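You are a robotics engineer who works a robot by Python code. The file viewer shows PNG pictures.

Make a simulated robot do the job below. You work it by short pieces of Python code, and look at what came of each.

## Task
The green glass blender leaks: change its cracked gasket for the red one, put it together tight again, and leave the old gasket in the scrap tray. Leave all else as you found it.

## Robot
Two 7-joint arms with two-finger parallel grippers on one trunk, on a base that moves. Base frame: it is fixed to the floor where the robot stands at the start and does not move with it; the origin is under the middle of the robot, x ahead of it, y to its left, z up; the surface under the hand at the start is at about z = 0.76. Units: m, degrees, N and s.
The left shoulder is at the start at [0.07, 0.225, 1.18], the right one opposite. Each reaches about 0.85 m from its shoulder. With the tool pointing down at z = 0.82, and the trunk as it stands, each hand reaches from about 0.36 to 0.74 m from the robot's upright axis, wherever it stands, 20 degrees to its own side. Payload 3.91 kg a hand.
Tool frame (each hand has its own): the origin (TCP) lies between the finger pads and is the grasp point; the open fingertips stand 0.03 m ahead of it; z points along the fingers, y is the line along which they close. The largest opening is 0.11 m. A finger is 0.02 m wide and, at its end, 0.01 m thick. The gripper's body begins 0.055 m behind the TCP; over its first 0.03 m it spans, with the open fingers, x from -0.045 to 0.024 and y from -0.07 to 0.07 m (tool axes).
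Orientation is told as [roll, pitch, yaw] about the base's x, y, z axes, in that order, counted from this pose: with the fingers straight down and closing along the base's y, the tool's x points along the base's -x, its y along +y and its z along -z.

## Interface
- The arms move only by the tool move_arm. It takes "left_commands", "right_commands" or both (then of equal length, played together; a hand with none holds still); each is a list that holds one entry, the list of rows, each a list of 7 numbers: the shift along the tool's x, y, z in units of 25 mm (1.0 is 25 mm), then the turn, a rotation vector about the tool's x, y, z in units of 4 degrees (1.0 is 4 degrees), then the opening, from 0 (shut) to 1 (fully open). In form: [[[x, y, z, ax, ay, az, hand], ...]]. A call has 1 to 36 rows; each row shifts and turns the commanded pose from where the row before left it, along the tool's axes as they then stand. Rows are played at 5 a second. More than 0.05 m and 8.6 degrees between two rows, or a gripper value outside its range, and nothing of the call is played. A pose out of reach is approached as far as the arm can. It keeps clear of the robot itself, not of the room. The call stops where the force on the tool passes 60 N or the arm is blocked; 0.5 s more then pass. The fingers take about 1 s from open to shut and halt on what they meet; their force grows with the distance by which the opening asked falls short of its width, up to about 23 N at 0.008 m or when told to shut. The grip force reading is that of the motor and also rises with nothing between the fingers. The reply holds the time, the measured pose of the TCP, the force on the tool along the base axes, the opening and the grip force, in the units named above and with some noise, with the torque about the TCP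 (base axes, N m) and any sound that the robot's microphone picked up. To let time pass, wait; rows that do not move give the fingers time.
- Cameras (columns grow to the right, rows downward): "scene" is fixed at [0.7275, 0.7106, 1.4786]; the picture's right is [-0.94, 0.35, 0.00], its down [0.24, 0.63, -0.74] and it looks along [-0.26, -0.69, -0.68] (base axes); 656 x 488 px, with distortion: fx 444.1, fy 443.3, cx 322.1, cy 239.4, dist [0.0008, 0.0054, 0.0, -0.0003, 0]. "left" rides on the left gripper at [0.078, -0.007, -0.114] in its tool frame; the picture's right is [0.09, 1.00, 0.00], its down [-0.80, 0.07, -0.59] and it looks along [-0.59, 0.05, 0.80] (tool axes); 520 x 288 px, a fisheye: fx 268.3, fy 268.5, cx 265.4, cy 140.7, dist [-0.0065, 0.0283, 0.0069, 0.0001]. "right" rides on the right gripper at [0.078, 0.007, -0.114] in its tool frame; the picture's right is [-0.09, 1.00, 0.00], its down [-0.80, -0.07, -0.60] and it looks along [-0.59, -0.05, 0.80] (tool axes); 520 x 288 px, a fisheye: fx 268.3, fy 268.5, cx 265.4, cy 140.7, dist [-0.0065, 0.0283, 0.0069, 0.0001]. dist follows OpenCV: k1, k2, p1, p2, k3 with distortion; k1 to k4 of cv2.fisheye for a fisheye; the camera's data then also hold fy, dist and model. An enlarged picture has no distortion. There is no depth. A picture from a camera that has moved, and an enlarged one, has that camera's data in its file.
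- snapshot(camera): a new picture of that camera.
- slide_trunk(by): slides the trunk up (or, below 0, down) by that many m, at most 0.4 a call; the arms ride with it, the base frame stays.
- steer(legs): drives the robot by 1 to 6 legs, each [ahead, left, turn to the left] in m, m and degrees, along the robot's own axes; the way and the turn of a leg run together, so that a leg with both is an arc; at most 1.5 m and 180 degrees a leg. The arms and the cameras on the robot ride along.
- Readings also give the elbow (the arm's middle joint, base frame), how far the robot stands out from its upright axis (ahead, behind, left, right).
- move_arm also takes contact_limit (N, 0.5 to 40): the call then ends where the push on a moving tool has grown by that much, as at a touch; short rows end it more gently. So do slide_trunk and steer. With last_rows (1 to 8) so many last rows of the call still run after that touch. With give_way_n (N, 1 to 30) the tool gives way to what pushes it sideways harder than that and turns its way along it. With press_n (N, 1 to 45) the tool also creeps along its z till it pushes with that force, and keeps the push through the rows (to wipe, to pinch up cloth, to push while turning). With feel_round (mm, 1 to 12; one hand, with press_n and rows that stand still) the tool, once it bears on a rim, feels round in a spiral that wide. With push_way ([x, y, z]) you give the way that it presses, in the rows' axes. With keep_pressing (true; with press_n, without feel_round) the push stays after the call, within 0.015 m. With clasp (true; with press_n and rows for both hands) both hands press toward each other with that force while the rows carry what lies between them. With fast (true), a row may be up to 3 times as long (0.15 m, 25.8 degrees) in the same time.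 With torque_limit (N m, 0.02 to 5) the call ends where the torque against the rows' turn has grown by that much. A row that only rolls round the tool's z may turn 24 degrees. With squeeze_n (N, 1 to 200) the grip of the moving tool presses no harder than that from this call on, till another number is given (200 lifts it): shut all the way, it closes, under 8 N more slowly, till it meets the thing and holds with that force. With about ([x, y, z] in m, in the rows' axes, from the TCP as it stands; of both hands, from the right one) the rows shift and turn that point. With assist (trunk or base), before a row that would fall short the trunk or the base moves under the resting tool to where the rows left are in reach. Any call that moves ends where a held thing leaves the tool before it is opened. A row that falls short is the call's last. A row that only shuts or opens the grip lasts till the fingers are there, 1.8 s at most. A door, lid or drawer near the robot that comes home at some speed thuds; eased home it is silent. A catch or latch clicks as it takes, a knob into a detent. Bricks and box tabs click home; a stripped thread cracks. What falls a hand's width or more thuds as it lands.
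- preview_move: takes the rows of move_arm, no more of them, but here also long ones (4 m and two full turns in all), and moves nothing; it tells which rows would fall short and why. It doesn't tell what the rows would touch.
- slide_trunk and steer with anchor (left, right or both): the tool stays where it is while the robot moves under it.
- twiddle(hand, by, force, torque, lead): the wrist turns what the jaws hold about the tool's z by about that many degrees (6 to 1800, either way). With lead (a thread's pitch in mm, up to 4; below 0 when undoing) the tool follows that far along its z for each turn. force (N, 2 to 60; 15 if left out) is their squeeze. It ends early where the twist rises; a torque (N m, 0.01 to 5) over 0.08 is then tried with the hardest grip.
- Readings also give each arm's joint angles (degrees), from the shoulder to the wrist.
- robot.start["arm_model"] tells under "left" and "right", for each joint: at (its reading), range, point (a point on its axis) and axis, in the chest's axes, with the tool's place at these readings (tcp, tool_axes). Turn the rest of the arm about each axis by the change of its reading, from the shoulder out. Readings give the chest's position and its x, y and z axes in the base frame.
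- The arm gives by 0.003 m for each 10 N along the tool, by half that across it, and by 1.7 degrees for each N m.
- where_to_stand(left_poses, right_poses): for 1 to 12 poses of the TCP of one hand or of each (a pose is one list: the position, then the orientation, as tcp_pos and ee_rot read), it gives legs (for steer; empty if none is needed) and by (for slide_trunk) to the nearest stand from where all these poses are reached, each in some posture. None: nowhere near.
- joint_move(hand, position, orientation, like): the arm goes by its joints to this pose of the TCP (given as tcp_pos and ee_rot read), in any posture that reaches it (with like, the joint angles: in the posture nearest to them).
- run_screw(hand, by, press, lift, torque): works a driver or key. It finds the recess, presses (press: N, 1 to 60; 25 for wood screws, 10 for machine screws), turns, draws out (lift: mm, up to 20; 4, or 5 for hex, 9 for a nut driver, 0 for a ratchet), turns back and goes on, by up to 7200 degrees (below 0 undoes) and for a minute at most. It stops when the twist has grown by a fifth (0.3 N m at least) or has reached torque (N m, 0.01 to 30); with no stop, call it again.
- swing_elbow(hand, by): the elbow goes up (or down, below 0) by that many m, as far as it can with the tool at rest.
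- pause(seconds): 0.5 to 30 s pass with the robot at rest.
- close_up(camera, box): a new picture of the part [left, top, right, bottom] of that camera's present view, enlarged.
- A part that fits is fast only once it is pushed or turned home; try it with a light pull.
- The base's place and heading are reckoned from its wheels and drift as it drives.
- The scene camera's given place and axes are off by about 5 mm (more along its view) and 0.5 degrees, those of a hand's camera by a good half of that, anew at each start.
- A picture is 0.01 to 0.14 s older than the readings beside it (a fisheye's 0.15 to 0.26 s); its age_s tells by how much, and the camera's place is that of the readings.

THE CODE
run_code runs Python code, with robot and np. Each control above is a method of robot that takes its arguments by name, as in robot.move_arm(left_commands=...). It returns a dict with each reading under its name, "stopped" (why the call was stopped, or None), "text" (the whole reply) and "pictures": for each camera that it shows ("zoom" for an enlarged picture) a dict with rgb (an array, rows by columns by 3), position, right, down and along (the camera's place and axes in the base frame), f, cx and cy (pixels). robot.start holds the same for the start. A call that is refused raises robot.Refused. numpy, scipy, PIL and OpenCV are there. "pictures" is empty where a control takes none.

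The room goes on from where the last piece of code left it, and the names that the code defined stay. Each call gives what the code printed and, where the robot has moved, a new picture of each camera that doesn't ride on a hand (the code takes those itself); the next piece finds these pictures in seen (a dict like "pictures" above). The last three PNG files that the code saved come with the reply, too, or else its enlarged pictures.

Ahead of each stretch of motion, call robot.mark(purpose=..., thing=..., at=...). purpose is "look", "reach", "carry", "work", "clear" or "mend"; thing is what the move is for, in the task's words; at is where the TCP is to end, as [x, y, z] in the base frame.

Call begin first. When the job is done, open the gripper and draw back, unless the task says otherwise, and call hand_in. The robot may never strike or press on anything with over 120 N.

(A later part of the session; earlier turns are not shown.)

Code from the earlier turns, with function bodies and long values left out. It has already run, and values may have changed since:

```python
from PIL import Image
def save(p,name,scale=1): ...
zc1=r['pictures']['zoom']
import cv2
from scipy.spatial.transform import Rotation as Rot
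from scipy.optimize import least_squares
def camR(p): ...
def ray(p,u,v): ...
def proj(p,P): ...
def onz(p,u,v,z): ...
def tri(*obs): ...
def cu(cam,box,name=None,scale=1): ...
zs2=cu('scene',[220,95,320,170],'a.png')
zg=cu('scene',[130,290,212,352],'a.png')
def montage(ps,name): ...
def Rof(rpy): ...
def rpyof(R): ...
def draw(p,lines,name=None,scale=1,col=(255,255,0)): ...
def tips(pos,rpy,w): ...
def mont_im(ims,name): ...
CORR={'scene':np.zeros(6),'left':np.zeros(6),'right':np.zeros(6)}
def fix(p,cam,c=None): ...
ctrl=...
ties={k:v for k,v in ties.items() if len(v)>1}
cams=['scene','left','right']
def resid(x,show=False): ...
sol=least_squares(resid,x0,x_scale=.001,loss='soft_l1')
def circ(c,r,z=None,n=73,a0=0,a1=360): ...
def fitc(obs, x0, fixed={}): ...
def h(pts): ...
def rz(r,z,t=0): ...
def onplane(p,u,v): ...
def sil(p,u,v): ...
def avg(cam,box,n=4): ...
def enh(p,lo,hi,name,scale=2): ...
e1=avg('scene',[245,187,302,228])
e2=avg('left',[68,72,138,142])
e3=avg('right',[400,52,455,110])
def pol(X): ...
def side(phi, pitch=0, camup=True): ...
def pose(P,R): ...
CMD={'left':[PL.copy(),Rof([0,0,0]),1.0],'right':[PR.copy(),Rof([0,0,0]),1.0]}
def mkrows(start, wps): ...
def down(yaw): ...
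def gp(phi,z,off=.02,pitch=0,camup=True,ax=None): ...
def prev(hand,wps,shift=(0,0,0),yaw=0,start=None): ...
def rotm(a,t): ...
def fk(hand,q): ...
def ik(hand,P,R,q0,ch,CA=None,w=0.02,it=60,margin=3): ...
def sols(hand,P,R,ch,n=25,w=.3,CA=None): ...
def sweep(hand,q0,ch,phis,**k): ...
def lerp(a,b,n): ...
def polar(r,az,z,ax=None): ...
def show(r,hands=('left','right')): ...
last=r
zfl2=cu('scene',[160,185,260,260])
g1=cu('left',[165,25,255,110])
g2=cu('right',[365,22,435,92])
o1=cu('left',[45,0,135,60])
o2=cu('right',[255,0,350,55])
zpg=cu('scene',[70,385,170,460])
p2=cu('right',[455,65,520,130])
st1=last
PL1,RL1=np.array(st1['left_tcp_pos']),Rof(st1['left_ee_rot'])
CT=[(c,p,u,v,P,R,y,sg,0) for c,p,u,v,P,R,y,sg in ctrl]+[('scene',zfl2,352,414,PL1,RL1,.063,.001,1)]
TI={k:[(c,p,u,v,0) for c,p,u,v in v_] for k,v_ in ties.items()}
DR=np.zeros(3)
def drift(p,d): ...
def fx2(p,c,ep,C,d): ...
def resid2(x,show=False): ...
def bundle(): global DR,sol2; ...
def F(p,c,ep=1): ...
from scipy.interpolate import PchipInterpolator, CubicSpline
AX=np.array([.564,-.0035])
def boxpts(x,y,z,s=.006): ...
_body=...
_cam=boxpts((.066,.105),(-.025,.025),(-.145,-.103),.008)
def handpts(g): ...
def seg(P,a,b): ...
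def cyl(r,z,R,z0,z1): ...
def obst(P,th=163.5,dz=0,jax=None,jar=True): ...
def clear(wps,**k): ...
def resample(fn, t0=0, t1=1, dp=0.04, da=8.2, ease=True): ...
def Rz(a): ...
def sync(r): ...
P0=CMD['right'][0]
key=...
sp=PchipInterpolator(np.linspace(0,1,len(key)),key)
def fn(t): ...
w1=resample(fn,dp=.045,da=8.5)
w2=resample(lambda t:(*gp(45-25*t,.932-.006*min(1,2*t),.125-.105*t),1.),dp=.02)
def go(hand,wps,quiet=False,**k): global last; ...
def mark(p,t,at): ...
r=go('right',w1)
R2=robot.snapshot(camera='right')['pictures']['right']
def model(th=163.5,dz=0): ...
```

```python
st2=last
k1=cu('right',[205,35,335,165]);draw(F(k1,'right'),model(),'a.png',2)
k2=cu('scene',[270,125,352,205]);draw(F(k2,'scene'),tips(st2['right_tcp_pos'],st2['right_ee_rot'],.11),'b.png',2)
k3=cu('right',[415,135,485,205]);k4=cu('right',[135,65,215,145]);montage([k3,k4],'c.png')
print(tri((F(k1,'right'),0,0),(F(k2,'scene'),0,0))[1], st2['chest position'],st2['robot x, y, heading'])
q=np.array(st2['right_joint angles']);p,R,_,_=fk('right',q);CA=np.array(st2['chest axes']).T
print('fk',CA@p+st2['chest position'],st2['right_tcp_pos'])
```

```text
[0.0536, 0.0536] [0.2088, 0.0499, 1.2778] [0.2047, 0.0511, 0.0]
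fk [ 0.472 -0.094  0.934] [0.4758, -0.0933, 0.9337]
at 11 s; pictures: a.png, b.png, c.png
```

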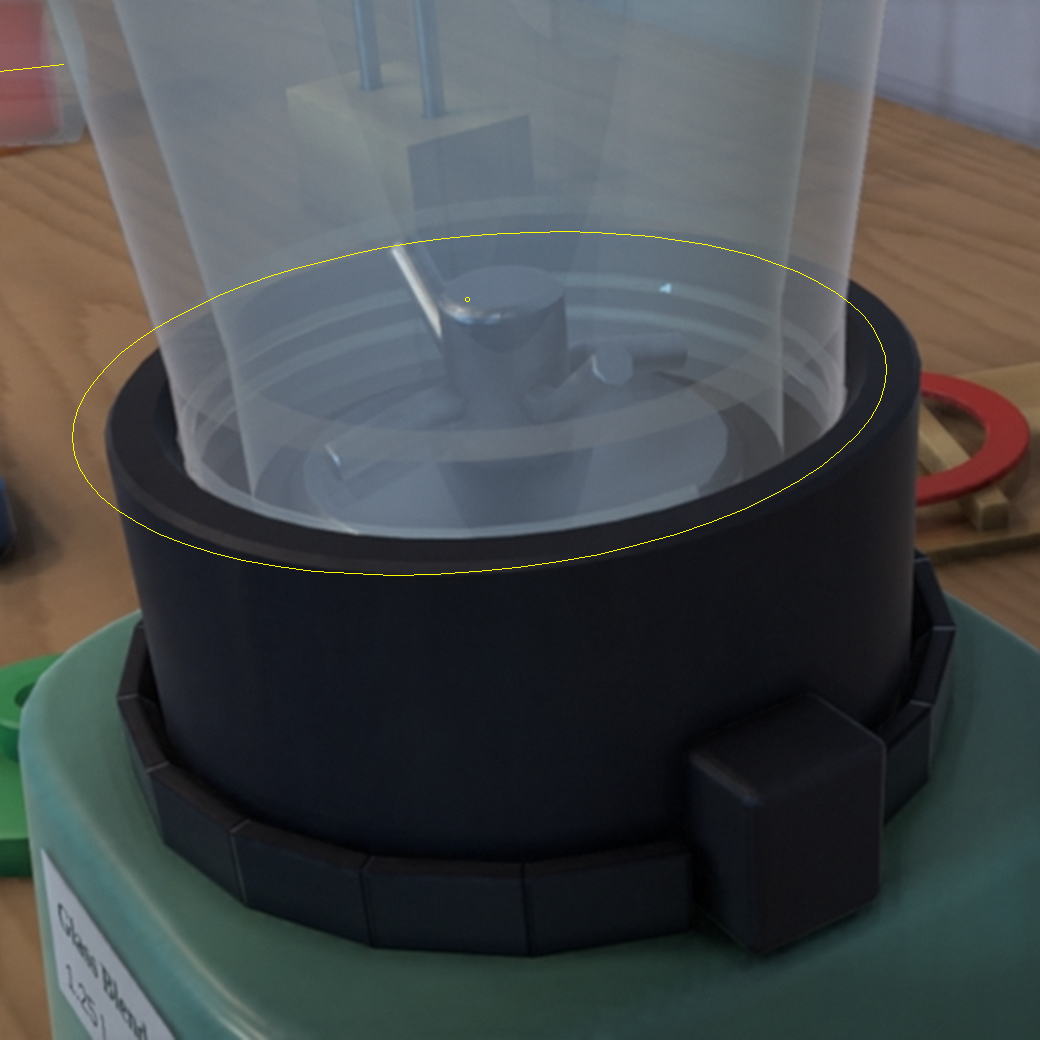

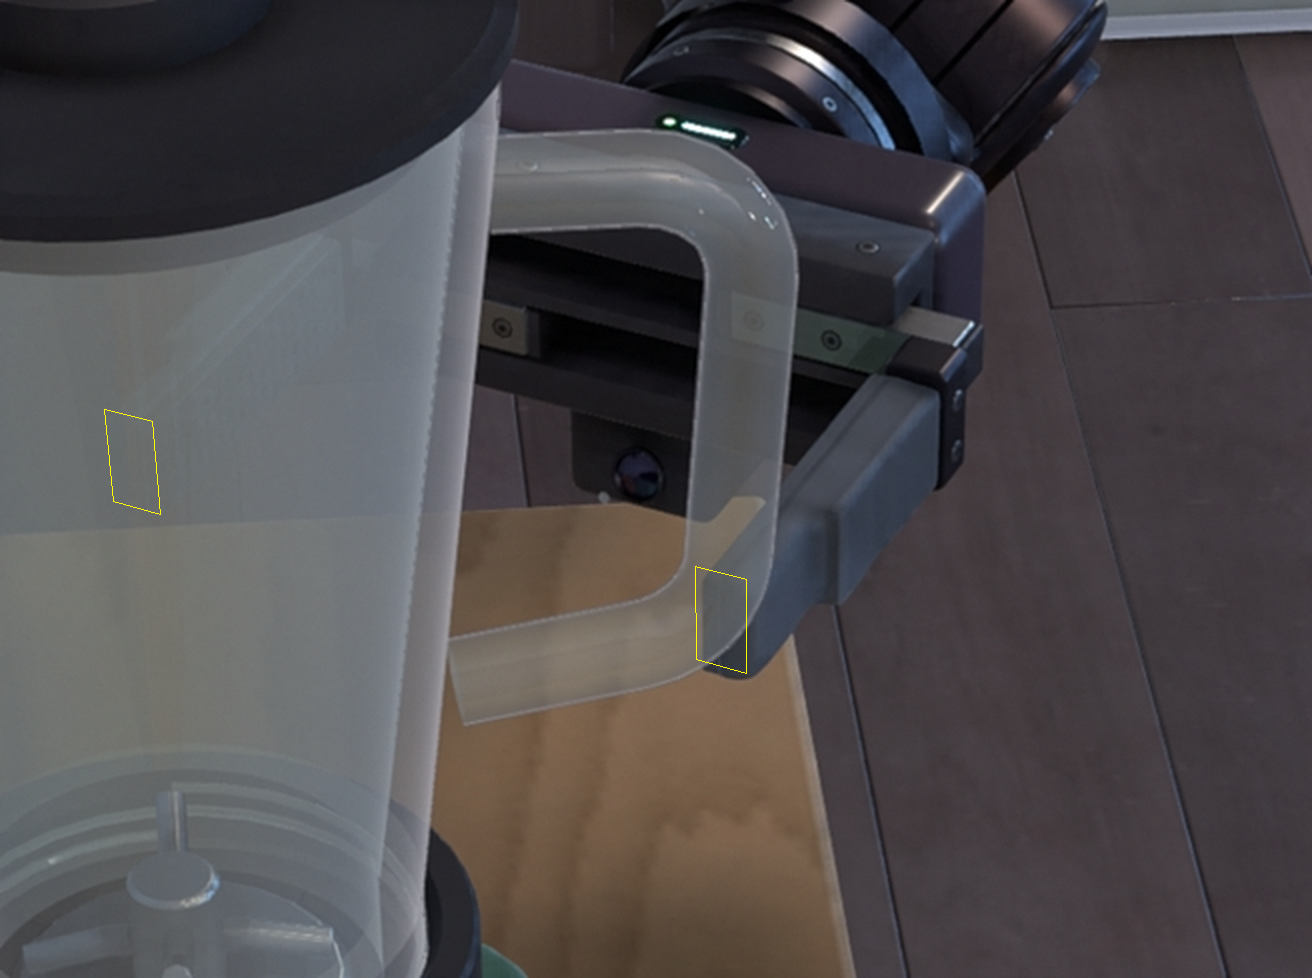

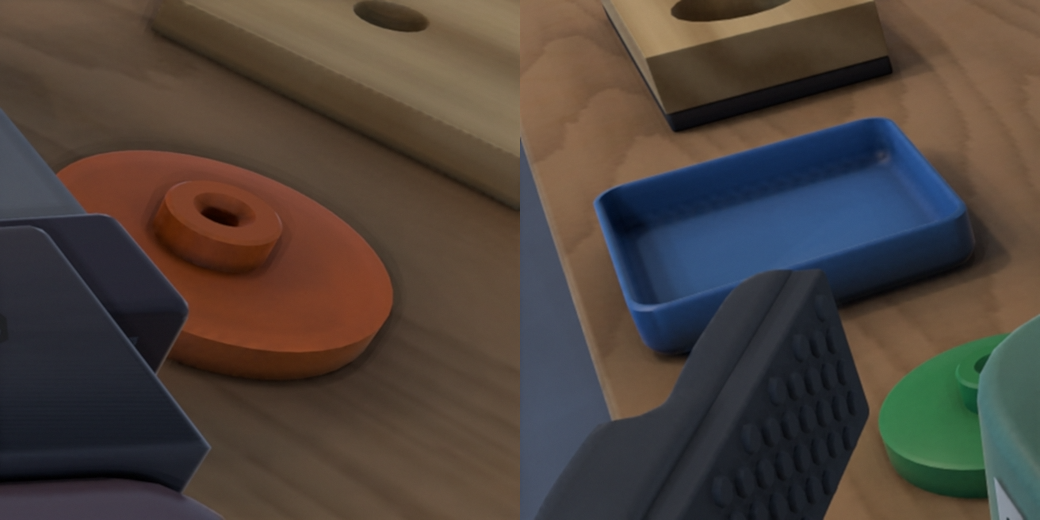

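```python
TI['hub']+=[('right',k1,251.5,144.5,1)]
TI['orange']+=[('right',k3,220,211,1)]
TI['tray1']+=[('right',k4,124,312,1)];TI['tray2']+=[('right',k4,80,198,1)]
TI['b1']+=[('right',k1,204,124,1)]
CT+=[('scene',k2,351.5,311,np.array(st2['right_tcp_pos']),Rof(st2['right_ee_rot']),-.055,.0007,1)]
bundle()
K1=F(k1,'right')
print(fitc([(K1,h([(106,437),(120,392),(160,350),(850,283),(900,322),(920,365),(890,425),(800,490),(600,555),(430,572),(250,550),(140,495)]))],[.565,-.004,.913,.0516],{3:.0516}))
print(fitc([(F(zc1,'scene'),[(112,175),(150,243),(200,266),(270,275),(350,260),(410,222),(436,165),(414,118),(127,140)]),(K1,h([(106,437),(120,392),(160,350),(850,283),(900,322),(920,365),(890,425),(800,490),(600,555),(430,572),(250,550),(140,495)]))],[.565,-.004,.913,.0516]))
print(k1['position'],R2['position'],np.array(st2['right_tcp_pos'])+Rof(st2['right_ee_rot'])@[.078,.007,-.114])
```

```text
scene 0.0019; scene 0.0008; scene 0.0001; scene 0.0014; left 0.0006; left 0.0002; right 0.0033; right 0.0003; scene 0.0028; scene 0.0005; 
 hub [0.5645, -0.006, 0.924] [0.0007, 0.0008, 0.0006, 0.0005]
 cap [0.5627, -0.0047, 1.1163] [0.0001, 0.0001]
 green [0.5859, 0.1812, 0.7809] [0.0006, 0.0011, 0.0009]
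 orange [0.7311, -0.1838, 0.7806] [0.0005, 0.0012, 0.0009, 0.0017, 0.0015, 0.0006]
 tray1 [0.5285, 0.3191, 0.7787] [0.0008, 0.0009, 0.001]
 tray2 [0.5598, 0.4307, 0.7769] [0.0002, 0.0005, 0.0005]
 nut [0.7626, -0.0839, 0.7946] [0.0014, 0.0018, 0.0023, 0.0026]
 rack1 [0.745, 0.1088, 0.7656] [0.0003, 0.0005, 0.0002]
 rack2 [0.8011, 0.1895, 0.7647] [0.0004, 0.0006, 0.0005]
 key [0.8648, 0.0671, 0.7769] [0.0, 0.0001, 0.0001]
 peg [0.8886, 0.3696, 0.9661] [0.0001, 0.0001]
 pegblk [0.8602, 0.3512, 0.8047] [0.0002, 0.0002]
 b1 [0.5711, 0.0191, 0.9225] [0.0007, 0.0004, 0.0008, 0.0005]
scene [-0.393  0.167  0.007] [  4.053  -0.366 -13.894]
left [-0.268 -0.101 -0.197] [ 2.193 -1.388 -0.318]
right [-0.244 -0.295 -0.288] [-0.349 -1.213 -8.45 ]
0.0290901977464259 [-1.581 -0.216] -0.07163797646987784
(array([ 0.564, -0.006,  0.913,  0.052]), 0.00038)
(array([ 0.564, -0.006,  0.913,  0.052]), 0.00039)
[ 0.401 -0.178  1.012] [ 0.401 -0.178  1.012] [ 0.4   -0.179  1.012]
at 11 s; pictures: none, as the robot has not moved
```

```python
np.set_printoptions(precision=4,suppress=True,linewidth=150)
AX0=AX.copy();AX=np.array([.5652,-.0058])
w2=resample(lambda t:(*gp(45-25*t,.932-.006*min(1,2*t),.125-.105*t,ax=AX0+(AX-AX0)*min(1,2*t)),1.),dp=.018)
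mark('reach','blender jar',w2[-1][0])
r=go('right',w2);st3=r
R3=robot.snapshot(camera='right')['pictures']['right']
draw(F(R3,'right'),model()+tips(r['right_tcp_pos'],r['right_ee_rot'],.11),'a.png',2)
k5=cu('right',[150,40,390,200]);draw(F(k5,'right'),model()+tips(r['right_tcp_pos'],r['right_ee_rot'],.11),'b.png',2)
k6=cu('scene',[230,160,350,250]);draw(F(k6,'scene'),model()+tips(r['right_tcp_pos'],r['right_ee_rot'],.11),'c.png',2)
```

```text
t 14.1 stopped: None
right [0.5467, -0.0126, 0.9266] [115.4, 89.9, -44.5] F [-0.5, -0.3, -0.1] T [0.01, -0.01, 0.01] w 0.1101 g 0.0 q [7.2, 42.9, -94.8, 112.9, 73.1, 2.3, -159.6]
  > right joints allow a turn about the tool's z of: [360.0, -10.0]
  err mm [0.3 0.  0.6] deg [-0.07 -0.07  0.1 ]
at 14 s; pictures: scene, a.png, b.png, c.png
```

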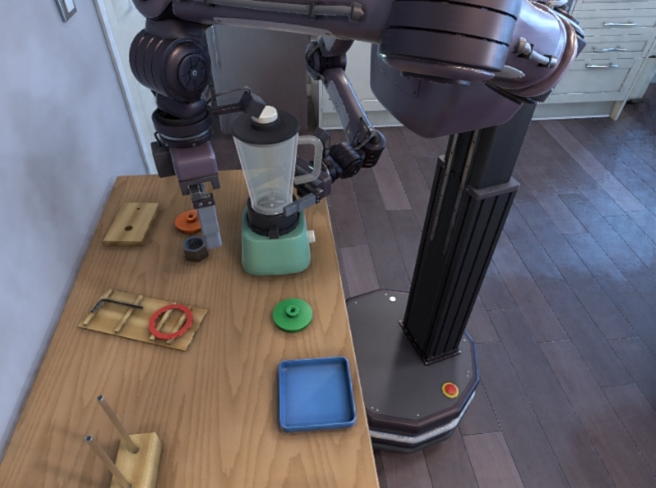

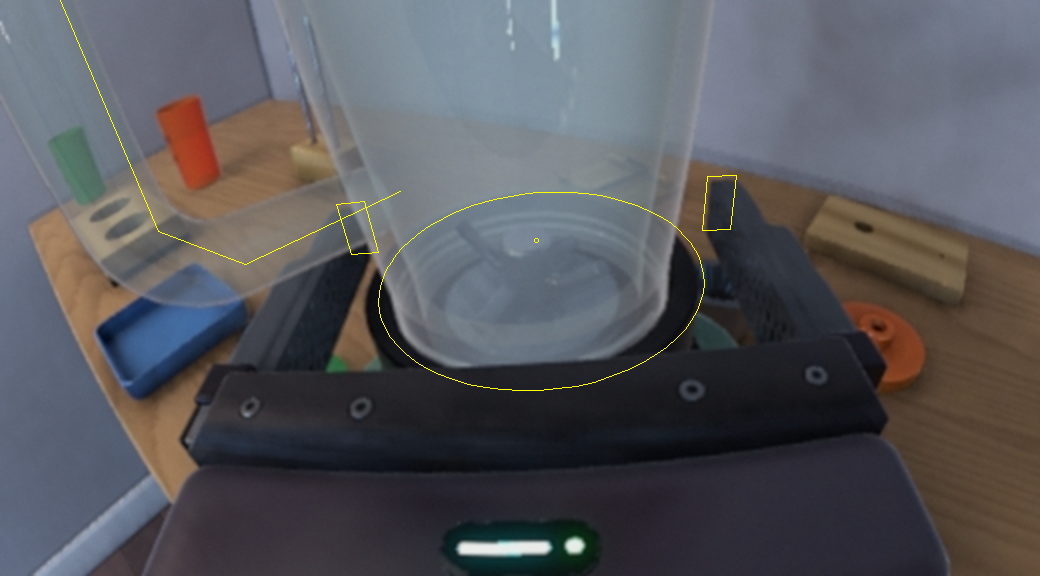

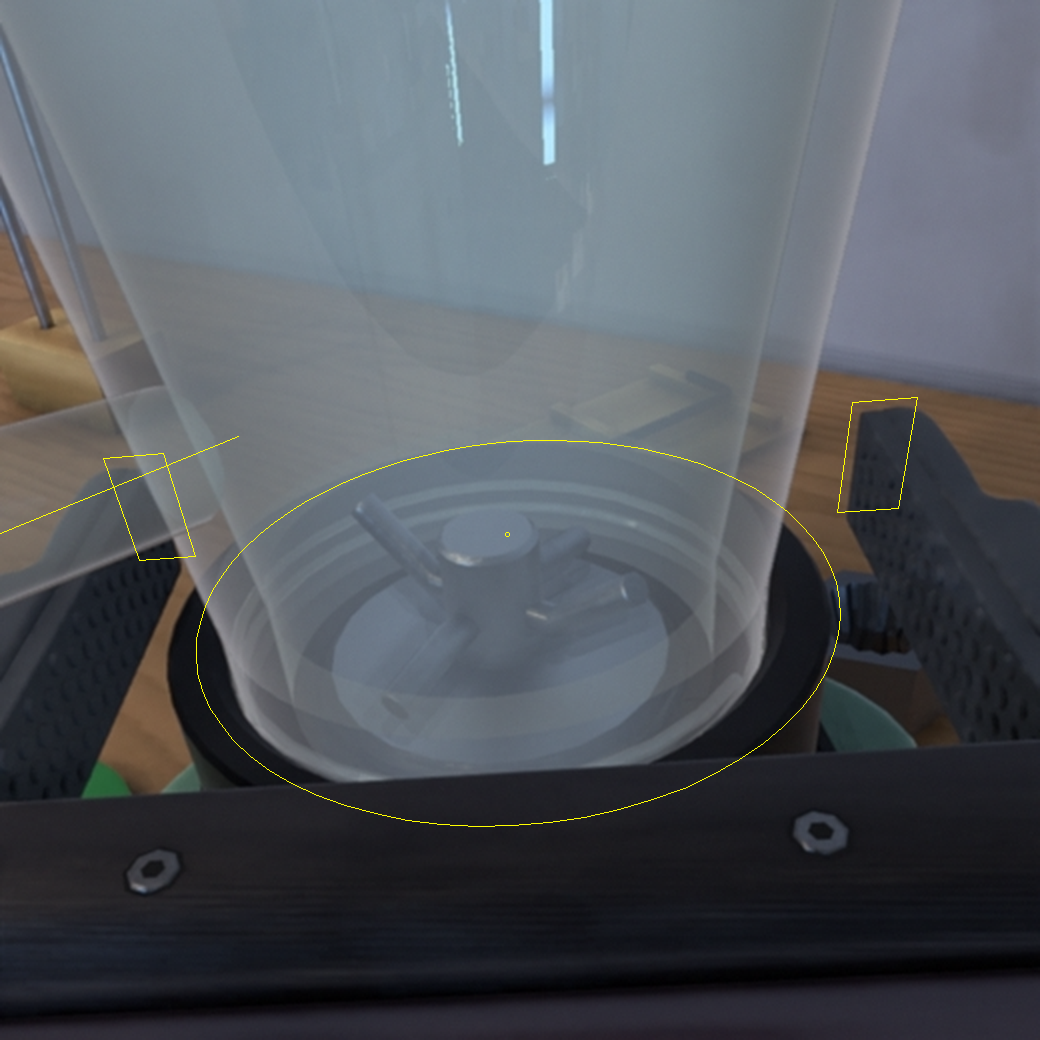

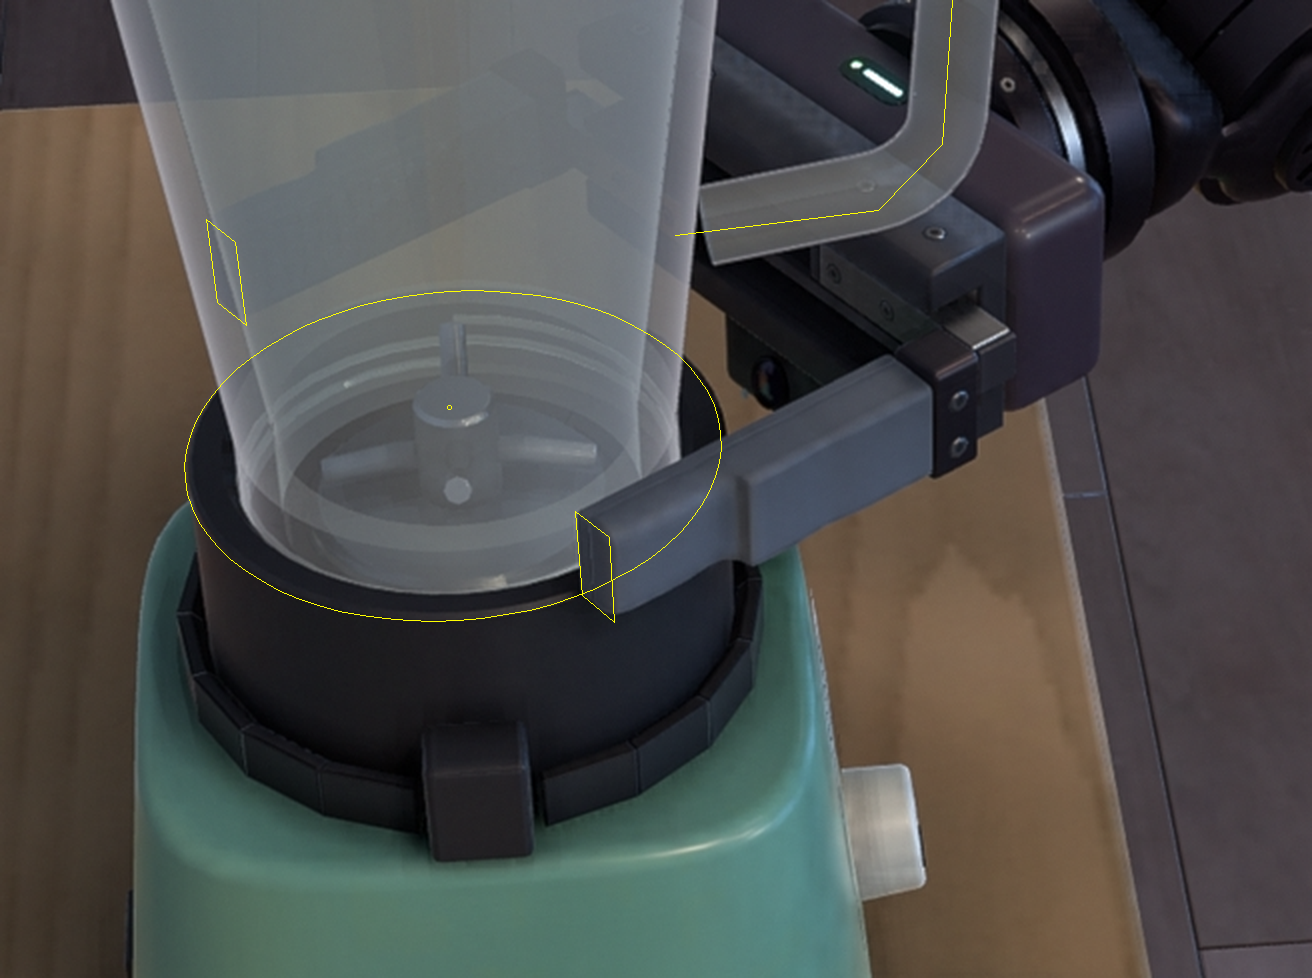

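```python
cR1=sol.x[12:18].copy();cL1=sol.x[6:12].copy()
k7=cu('right',[175,85,365,195],'a.png',2)
for nm,c in(('first',cR1),('last',CORR['right'])):
    K=fix(k5,'right',c)
    print(nm,onz(K,486/2,538/2,.9235),fitc([(K,h([(167,670),(175,625),(195,588),(180,725),(215,765),(785,528),(815,565),(830,620),(815,690),(770,745)]))],[.565,-.004,.913,.0518],{3:.0518}))
    K=fix(k1,'right',c);print('   ',onz(K,251.5,144.5,.9235),fitc([(K,h([(106,437),(120,392),(160,350),(850,283),(900,322),(920,365),(890,425),(800,490),(600,555),(430,572),(250,550),(140,495)]))],[.565,-.004,.913,.0516],{3:.0518}))
for i in range(4):
    p=robot.snapshot(camera='right')['pictures']['right'];print(p['position'],p['along'])
```

```text
first [ 0.565  -0.0038  0.9235] (array([ 0.5655, -0.004 ,  0.9119,  0.0518]), 0.00015)
    [ 0.5686 -0.0057  0.9235] (array([ 0.5699, -0.0038,  0.9112,  0.0518]), 0.00045)
last [ 0.5629 -0.0031  0.9235] (array([ 0.5602, -0.0046,  0.9141,  0.0518]), 0.00019)
    [ 0.5665 -0.0043  0.9235] (array([ 0.5649, -0.0054,  0.9129,  0.0518]), 0.00038)
[ 0.443  -0.0577  1.0044] [ 0.7377  0.3251 -0.5917]
[ 0.443  -0.0577  1.0044] [ 0.7377  0.3251 -0.5917]
[ 0.443  -0.0577  1.0044] [ 0.7377  0.3251 -0.5917]
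[ 0.443  -0.0577  1.0044] [ 0.7377  0.3251 -0.5917]
at 14 s; pictures: a.png
```

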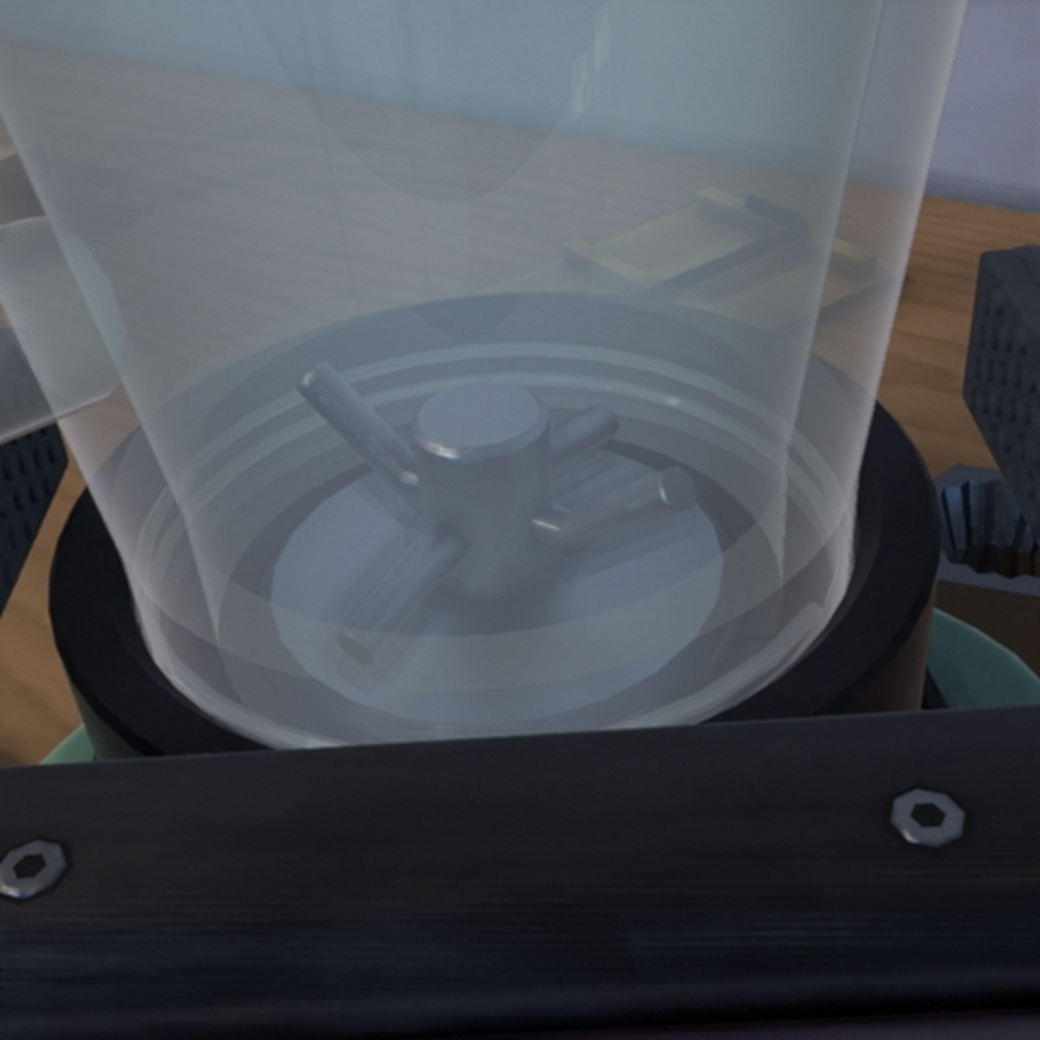

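```python
for k in TI: TI[k]=[o for o in TI[k] if not any(o[1] is z for z in(k1,k3,k4))]
CT=CT[:-1]+[('scene',k6,290,276,np.array(st3['right_tcp_pos']),Rof(st3['right_ee_rot']),-.055,.0007,1)]
TI['hub']+=[('right',k5,243,269,1)]
bundle()
AX=np.array([.5648,-.0038])
ref=cu('scene',[225,170,335,285])
mark('work','blender jar',gp(32,.926)[0])
r=go('right',[(*gp(20,.926),.88),(*gp(20,.926),0)]+[(*gp(20,.926),0)]*1)
```

```text
scene 0.0016; scene 0.0003; scene 0.0004; scene 0.0016; left 0.0004; left 0.0001; right 0.0006; right 0.0005; scene 0.0032; scene 0.0007; 
 hub [0.5645, -0.004, 0.9237] [0.001, 0.001, 0.0006, 0.0002]
 cap [0.5629, -0.0049, 1.1154] [0.0003, 0.0003]
 green [0.5852, 0.1836, 0.7824] [0.0004, 0.0008, 0.0007]
 orange [0.7309, -0.1788, 0.781] [0.0013, 0.0013, 0.0006, 0.0015, 0.0014]
 tray1 [0.5275, 0.321, 0.7814] [0.0001, 0.0001]
 tray2 [0.5586, 0.4324, 0.778] [0.0002, 0.0002]
 nut [0.762, -0.0799, 0.7951] [0.001, 0.002, 0.0023, 0.0026]
 rack1 [0.7444, 0.112, 0.7671] [0.0001, 0.0001, 0.0001]
 rack2 [0.8001, 0.1925, 0.7664] [0.0007, 0.0011, 0.0007]
 key [0.8636, 0.0707, 0.7779] [0.0002, 0.0003, 0.0002]
 peg [0.8876, 0.372, 0.9672] [0.0, 0.0]
 pegblk [0.8587, 0.3542, 0.8067] [0.0001, 0.0001]
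 b1 [0.571, 0.0211, 0.9225] [0.0008, 0.0005, 0.0009]
scene [-0.4555  0.3356 -0.134 ] [  2.2256  -1.2159 -14.0902]
left [-0.2864  0.2809 -0.0701] [ 1.2074 -1.6976 -0.0121]
right [-0.1124  0.1593 -0.1564] [-0.3151 -1.8794 -4.2365]
0.02951458708017811 [-1.175  -0.5199] 0.05658116386542243
t 15.4 stopped: None
right [0.5462, -0.011, 0.9276] [10.3, 89.8, -149.7] F [-0.6, -1.3, -0.3] T [0.01, -0.08, 0.01] w 0.0871 g 23.5 q [5.5, 42.6, -92.9, 113.1, 71.9, 2.8, -160.3]
  > right joints allow a turn about the tool's z of: [360.0, -10.0]
  err mm [ 0.2 -0.4  1.6] deg [-0.1   0.17  0.  ]
at 15 s; pictures: scene, 151_zoom.png
```

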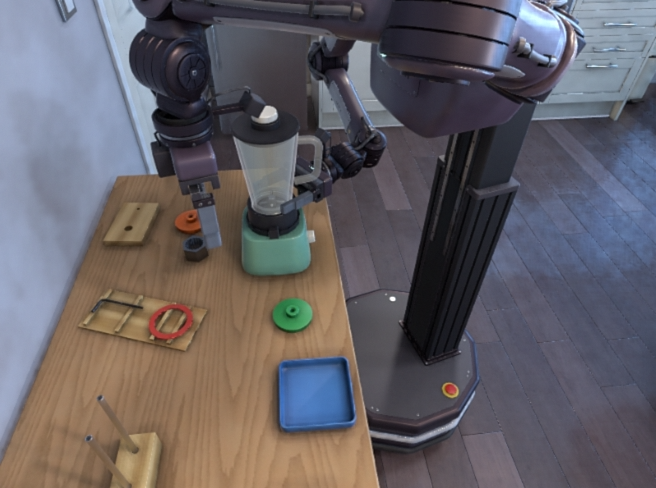

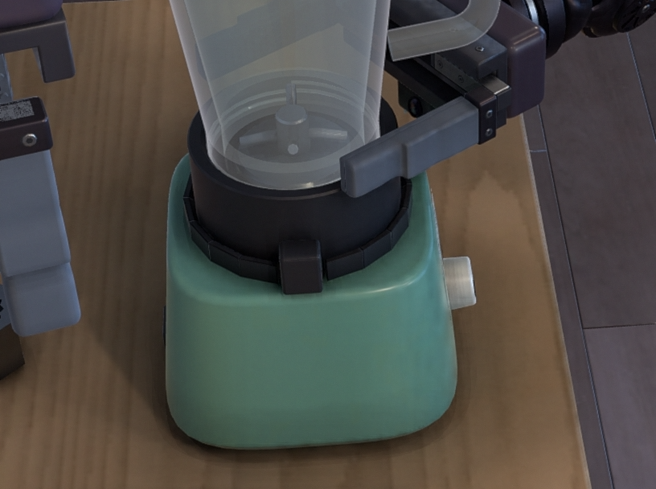

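```python
mark('work','blender jar',gp(32,.924)[0])
r=go('right',[(*gp(ph,z),0) for ph,z in[(21,.9245),(23,.924),(25.5,.924),(28,.924),(30.5,.924),(32,.924)]])
now=cu('scene',[225,170,335,285])
def diff(a,b,name):
    A=a['rgb'].astype(float);B=b['rgb'].astype(float)
    Image.fromarray(np.concatenate([B,np.clip(128+3*(B-A),0,255)],1).astype('uint8')).save(name)
diff(ref,now,'a.png')
```

```text
t 16.9 stopped: None
right [0.5472, -0.0145, 0.9266] [-169.8, 89.7, 41.6] F [0.5, -0.8, 4.9] T [0.05, -0.04, -0.29] w 0.0871 g 23.2 q [10.7, 51.1, -94.6, 114.8, 61.5, 7.1, -153.2]
  > right joints allow a turn about the tool's z of: [360.0, -20.0]
  err mm [-0.6 -0.1  2.6] deg [ 0.2  -0.22 -0.6 ]
at 17 s; pictures: scene, a.png
```

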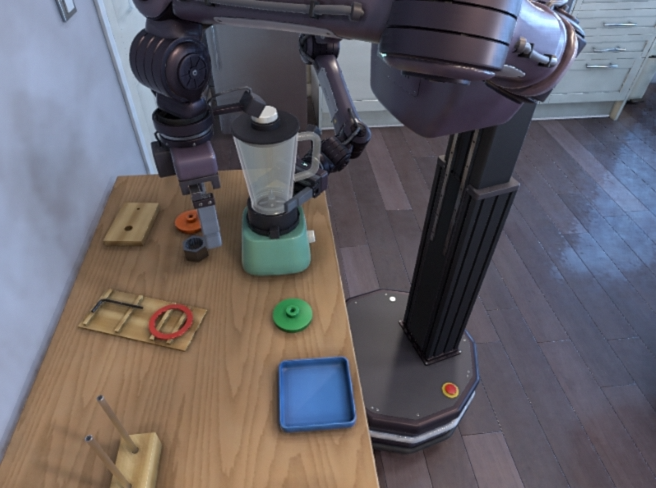

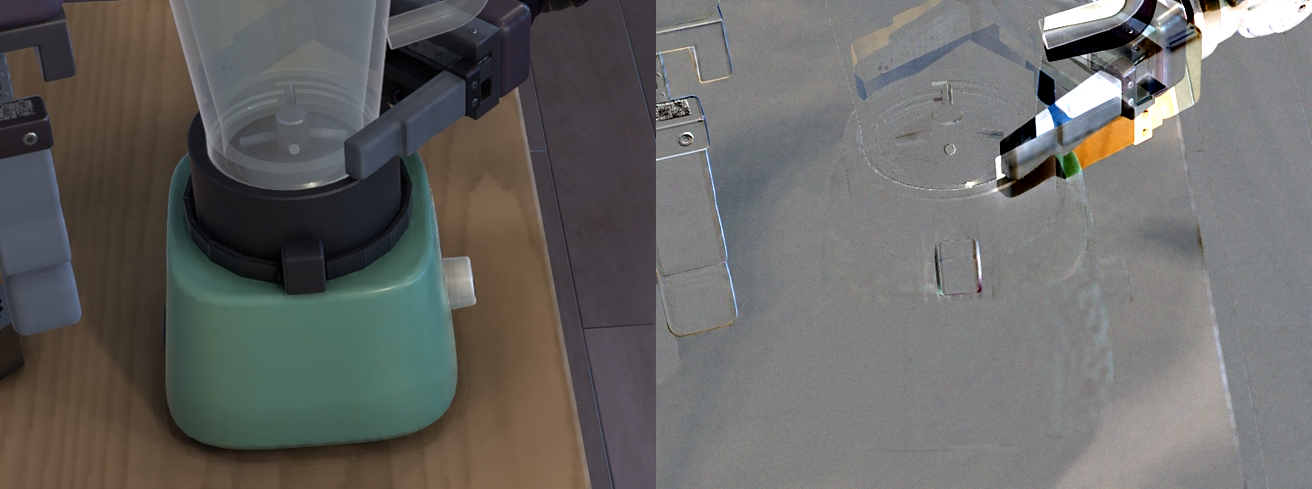

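```python
PITCH=.005
def stroke(p0,p1,z0,g=0,off=.02,lead=PITCH,da=8.4):
    return resample(lambda t:(*gp(p0+(p1-p0)*t,z0+(p1-p0)*t/360*lead,off),g),da=da)
w=stroke(32,158,.9245);print(prev('right',w)['text'],clear(w,th=[163.5+np.degrees(np.arctan2(x[1][1,2],x[1][0,2]))-21 for x in w]))
mark('work','blender jar',w[-1][0])
r=go('right',w,torque_limit=.8)
now=cu('scene',[225,170,335,285]);diff(ref,now,'a.png')
top=cu('scene',[220,95,320,170]);diff(zs2,top,'b.png')
```

```text
every row is in reach {('fing', 'collar'): (-0.0004, 0), ('fing', 'jar'): (-0.0373, 15), ('fing', 'handle'): (0.016, 15), ('body', 'collar'): (0.0111, 15), ('body', 'base'): (0.0067, 0), ('body', 'handle'): (0.0079, 15)}
t 20.3 stopped: None
right [0.5812, -0.0127, 0.9259] [-42.0, 89.7, -64.2] F [-1.9, -1.6, 0.0] T [0.07, 0.02, 0.17] w 0.0876 g 23.1 q [77.6, 11.5, -139.9, 56.7, -1.3, 107.2, -144.6]
  > right joints allow a turn about the tool's z of: [300.0, -10.0]
  err mm [-2.1 -1.4 -0.4] deg [-0.27 -0.13 -0.2 ]
at 20 s; pictures: scene, a.png, b.png
```

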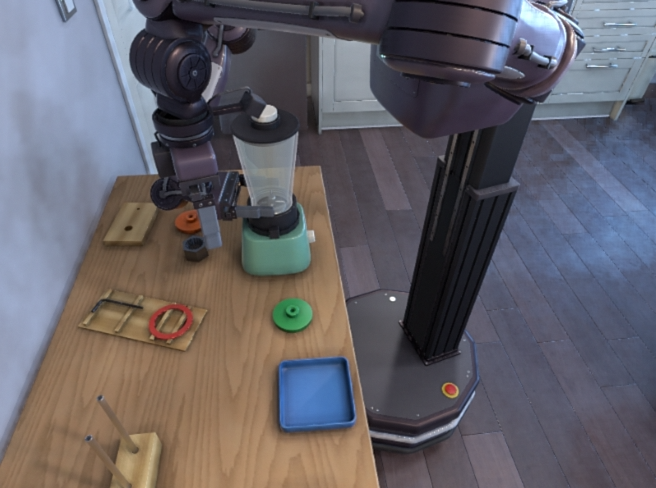

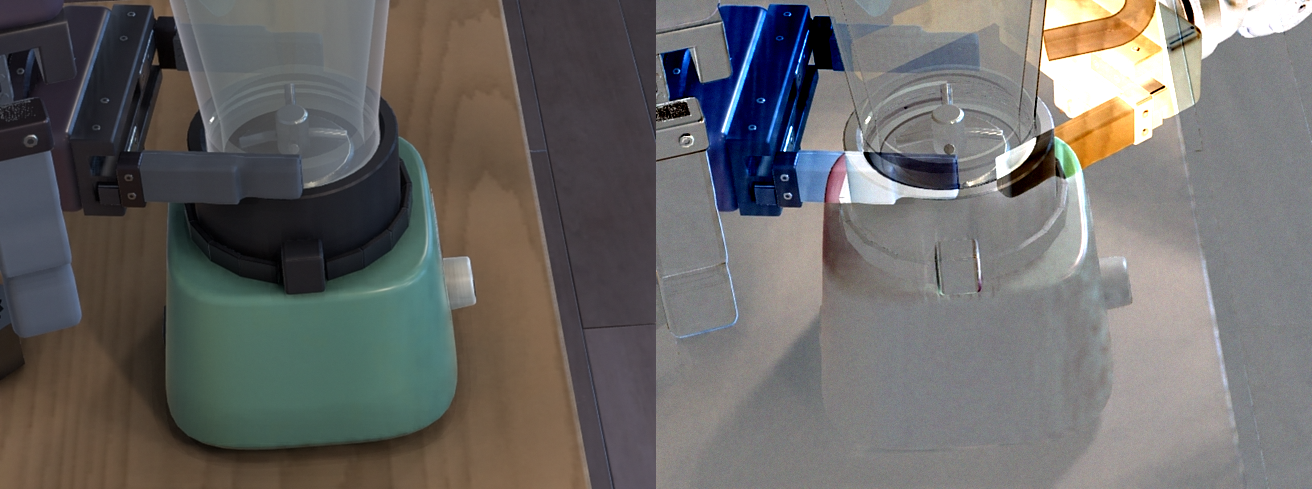

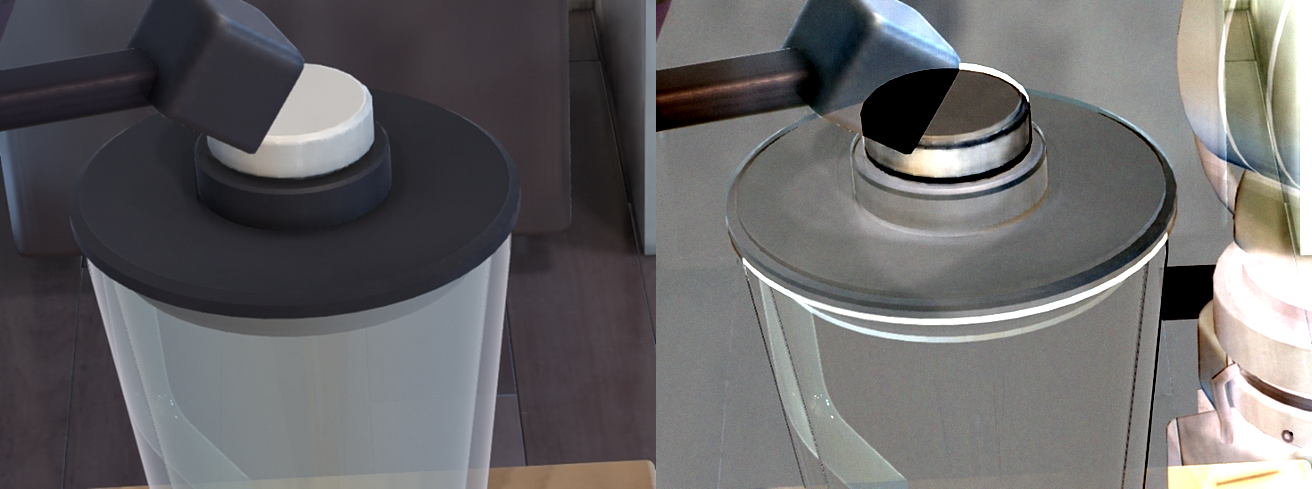

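```python
def lidz(p=None):
    # height of the lid's lower front edge (dark over light), against the start picture
    p=cu('scene',[220,95,320,170]) if p is None else p
    def edge(q):
        g=q['rgb'].astype(float)[240:345,280:320].mean((1,2));d=np.diff(g);i=int(np.argmax(d));w=np.clip(d[i-2:i+3],0,None)
        return 240+i+.5+(w*np.arange(-2,3)).sum()/w.sum()
    Z=F(zs2,'scene');X=onz(Z,300,edge(zs2),1.083);o,d=ray(Z,300,edge(p));s=((X-o)[:2]@d[:2])/(d[:2]@d[:2])
    return round(float((o+d*s)[2]-1.083)*1000,2)
print('rise',lidz(top))
turned=137
def regrip(p0,p1,z0,z1,off=.02):
    return [(*gp(p0,z0,off),1)]+resample(lambda t:(*gp(p0+(p1-p0)*t,z0+(z1-z0)*t,off),1),da=8.4)+[(*gp(p1,z1,off),0)]
w=regrip(158,4,CMD['right'][0][2],.927);ws=stroke(4,156,.927)
print(prev('right',w[::2]+ws[1::2])['text'],clear([x for x in w if x[2]==1],th=300,dz=.002))
```

```text
rise 1.77
every row is in reach {('fing', 'collar'): (0.0044, 0), ('fing', 'jar'): (0.0103, 20), ('fing', 'handle'): (0.016, 10), ('body', 'collar'): (0.0111, 20), ('body', 'base'): (0.0084, 5), ('body', 'handle'): (0.0062, 6), ('cam', 'handle'): (0.0153, 5)}
at 20 s; pictures: scene
```

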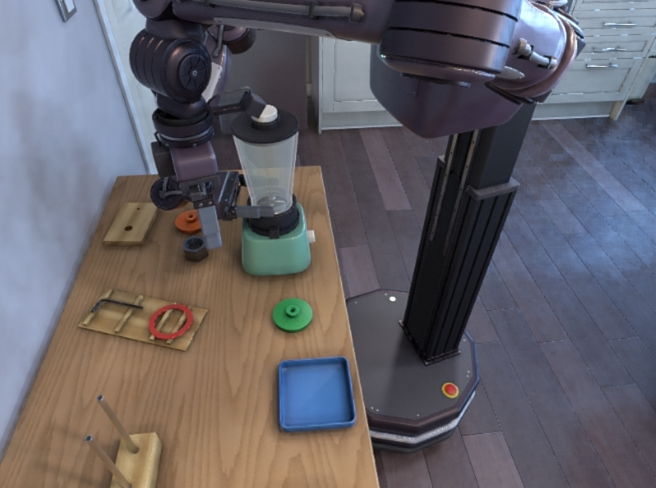

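```python
mark('work','blender jar',ws[-1][0])
r=go('right',w);top=cu('scene',[220,95,320,170]);print('rise',lidz(top))
if not r['stopped']:
    r=go('right',ws,torque_limit=.8)
    now=cu('scene',[225,170,335,285]);diff(ref,now,'a.png')
    top=cu('scene',[220,95,320,170]);diff(zs2,top,'b.png');print('rise',lidz(top))
```

```text
t 26.8 stopped: None
right [0.5441, -0.0062, 0.9266] [82.3, 90.0, -93.6] F [-0.1, -1.7, 2.9] T [-0.03, -0.02, 0.03] w 0.0871 g 23.1 q [-7.7, 27.8, -80.6, 107.8, 78.5, 5.5, -170.2]
  > right joints allow a turn about the tool's z of: [360.0, 0.0]
  err mm [-0.7 -1.  -0.4] deg [-0.  -0.   0.1]
rise 1.57
t 31.1 stopped: None
right [0.5825, -0.0132, 0.9287] [141.7, 90.0, 117.6] F [-1.3, -1.3, -5.8] T [0.14, -0.15, 0.0] w 0.0871 g 22.7 q [78.2, 12.9, -139.0, 58.3, -5.3, 105.9, -147.8]
  > right joints allow a turn about the tool's z of: [310.0, -10.0]
  err mm [-0.6 -1.3 -0.4] deg [ 0.  -0.  -0.1]
rise 3.76
at 31 s; pictures: scene, a.png, b.png
```

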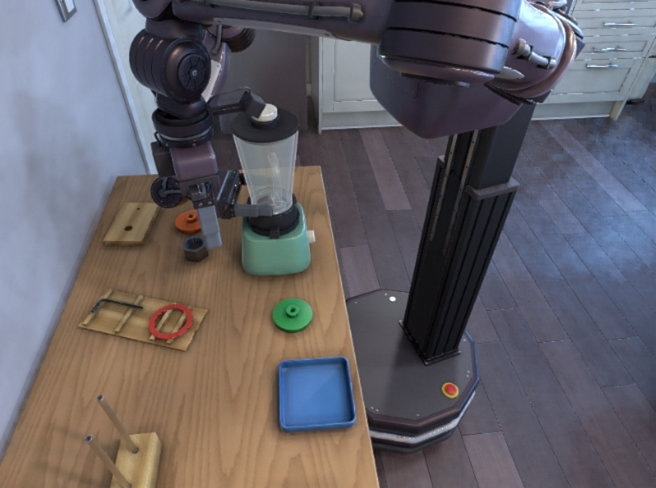

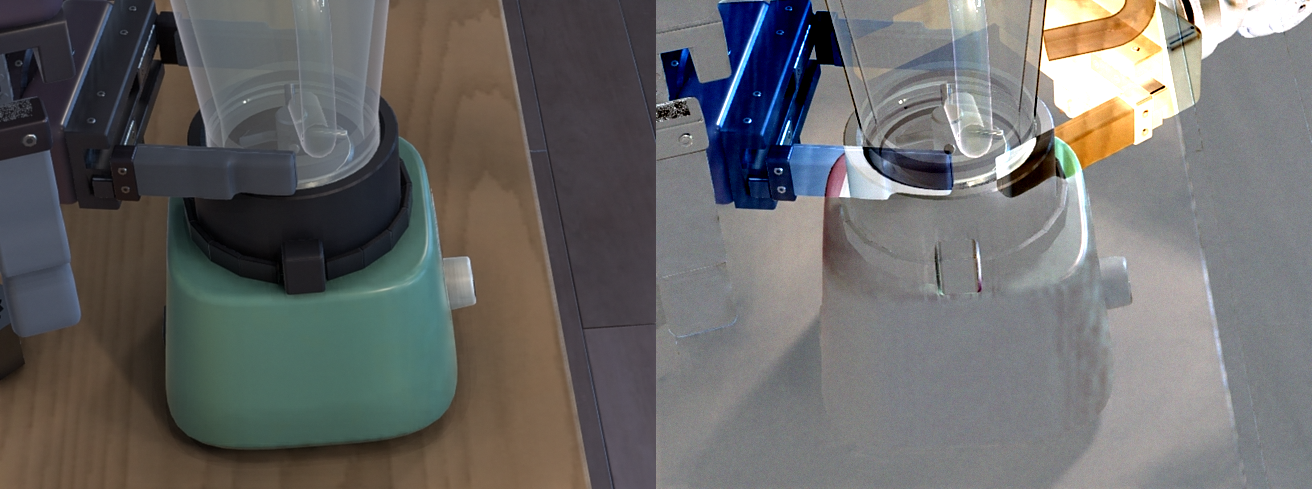

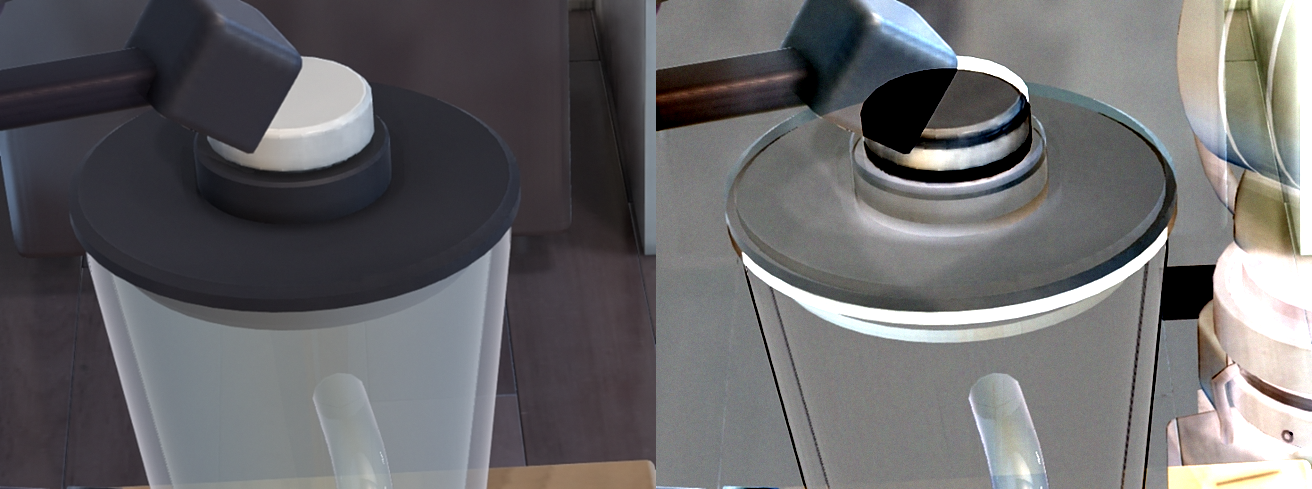

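```python
w=regrip(156,4,CMD['right'][0][2],.929);ws=stroke(4,156,.929,lead=.0045)
mark('work','blender jar',ws[-1][0])
r=go('right',w);top=cu('scene',[220,95,320,170]);print('rise',lidz(top))
if not r['stopped']:
    r=go('right',ws,torque_limit=.8)
    now=cu('scene',[225,170,335,285]);diff(ref,now,'a.png')
    top=cu('scene',[220,95,320,170]);diff(zs2,top,'b.png');print('rise',lidz(top))
```

```text
t 38.2 stopped: None
right [0.5433, -0.0061, 0.9282] [-16.6, 89.9, 167.3] F [0.0, -2.5, 2.5] T [0.02, -0.03, 0.05] w 0.0863 g 23.2 q [-5.8, 28.2, -82.8, 108.2, 80.3, 4.2, -170.1]
  > right joints allow a turn about the tool's z of: [360.0, 0.0]
  err mm [-1.5 -0.9 -0.8] deg [ 0.02  0.1  -0.1 ]
rise 3.63
t 42.8 stopped: None
right [0.5829, -0.0143, 0.9302] [-15.2, 89.8, -39.2] F [-2.5, -0.6, 0.0] T [0.09, -0.14, -0.01] w 0.0862 g 22.1 q [79.1, 13.1, -139.1, 59.3, -6.0, 105.5, -148.2]
  > right joints allow a turn about the tool's z of: [310.0, -10.0]
  err mm [-0.2 -2.4 -0.7] deg [-0.13 -0.15  0.  ]
rise 5.91
at 43 s; pictures: scene, a.png, b.png
```

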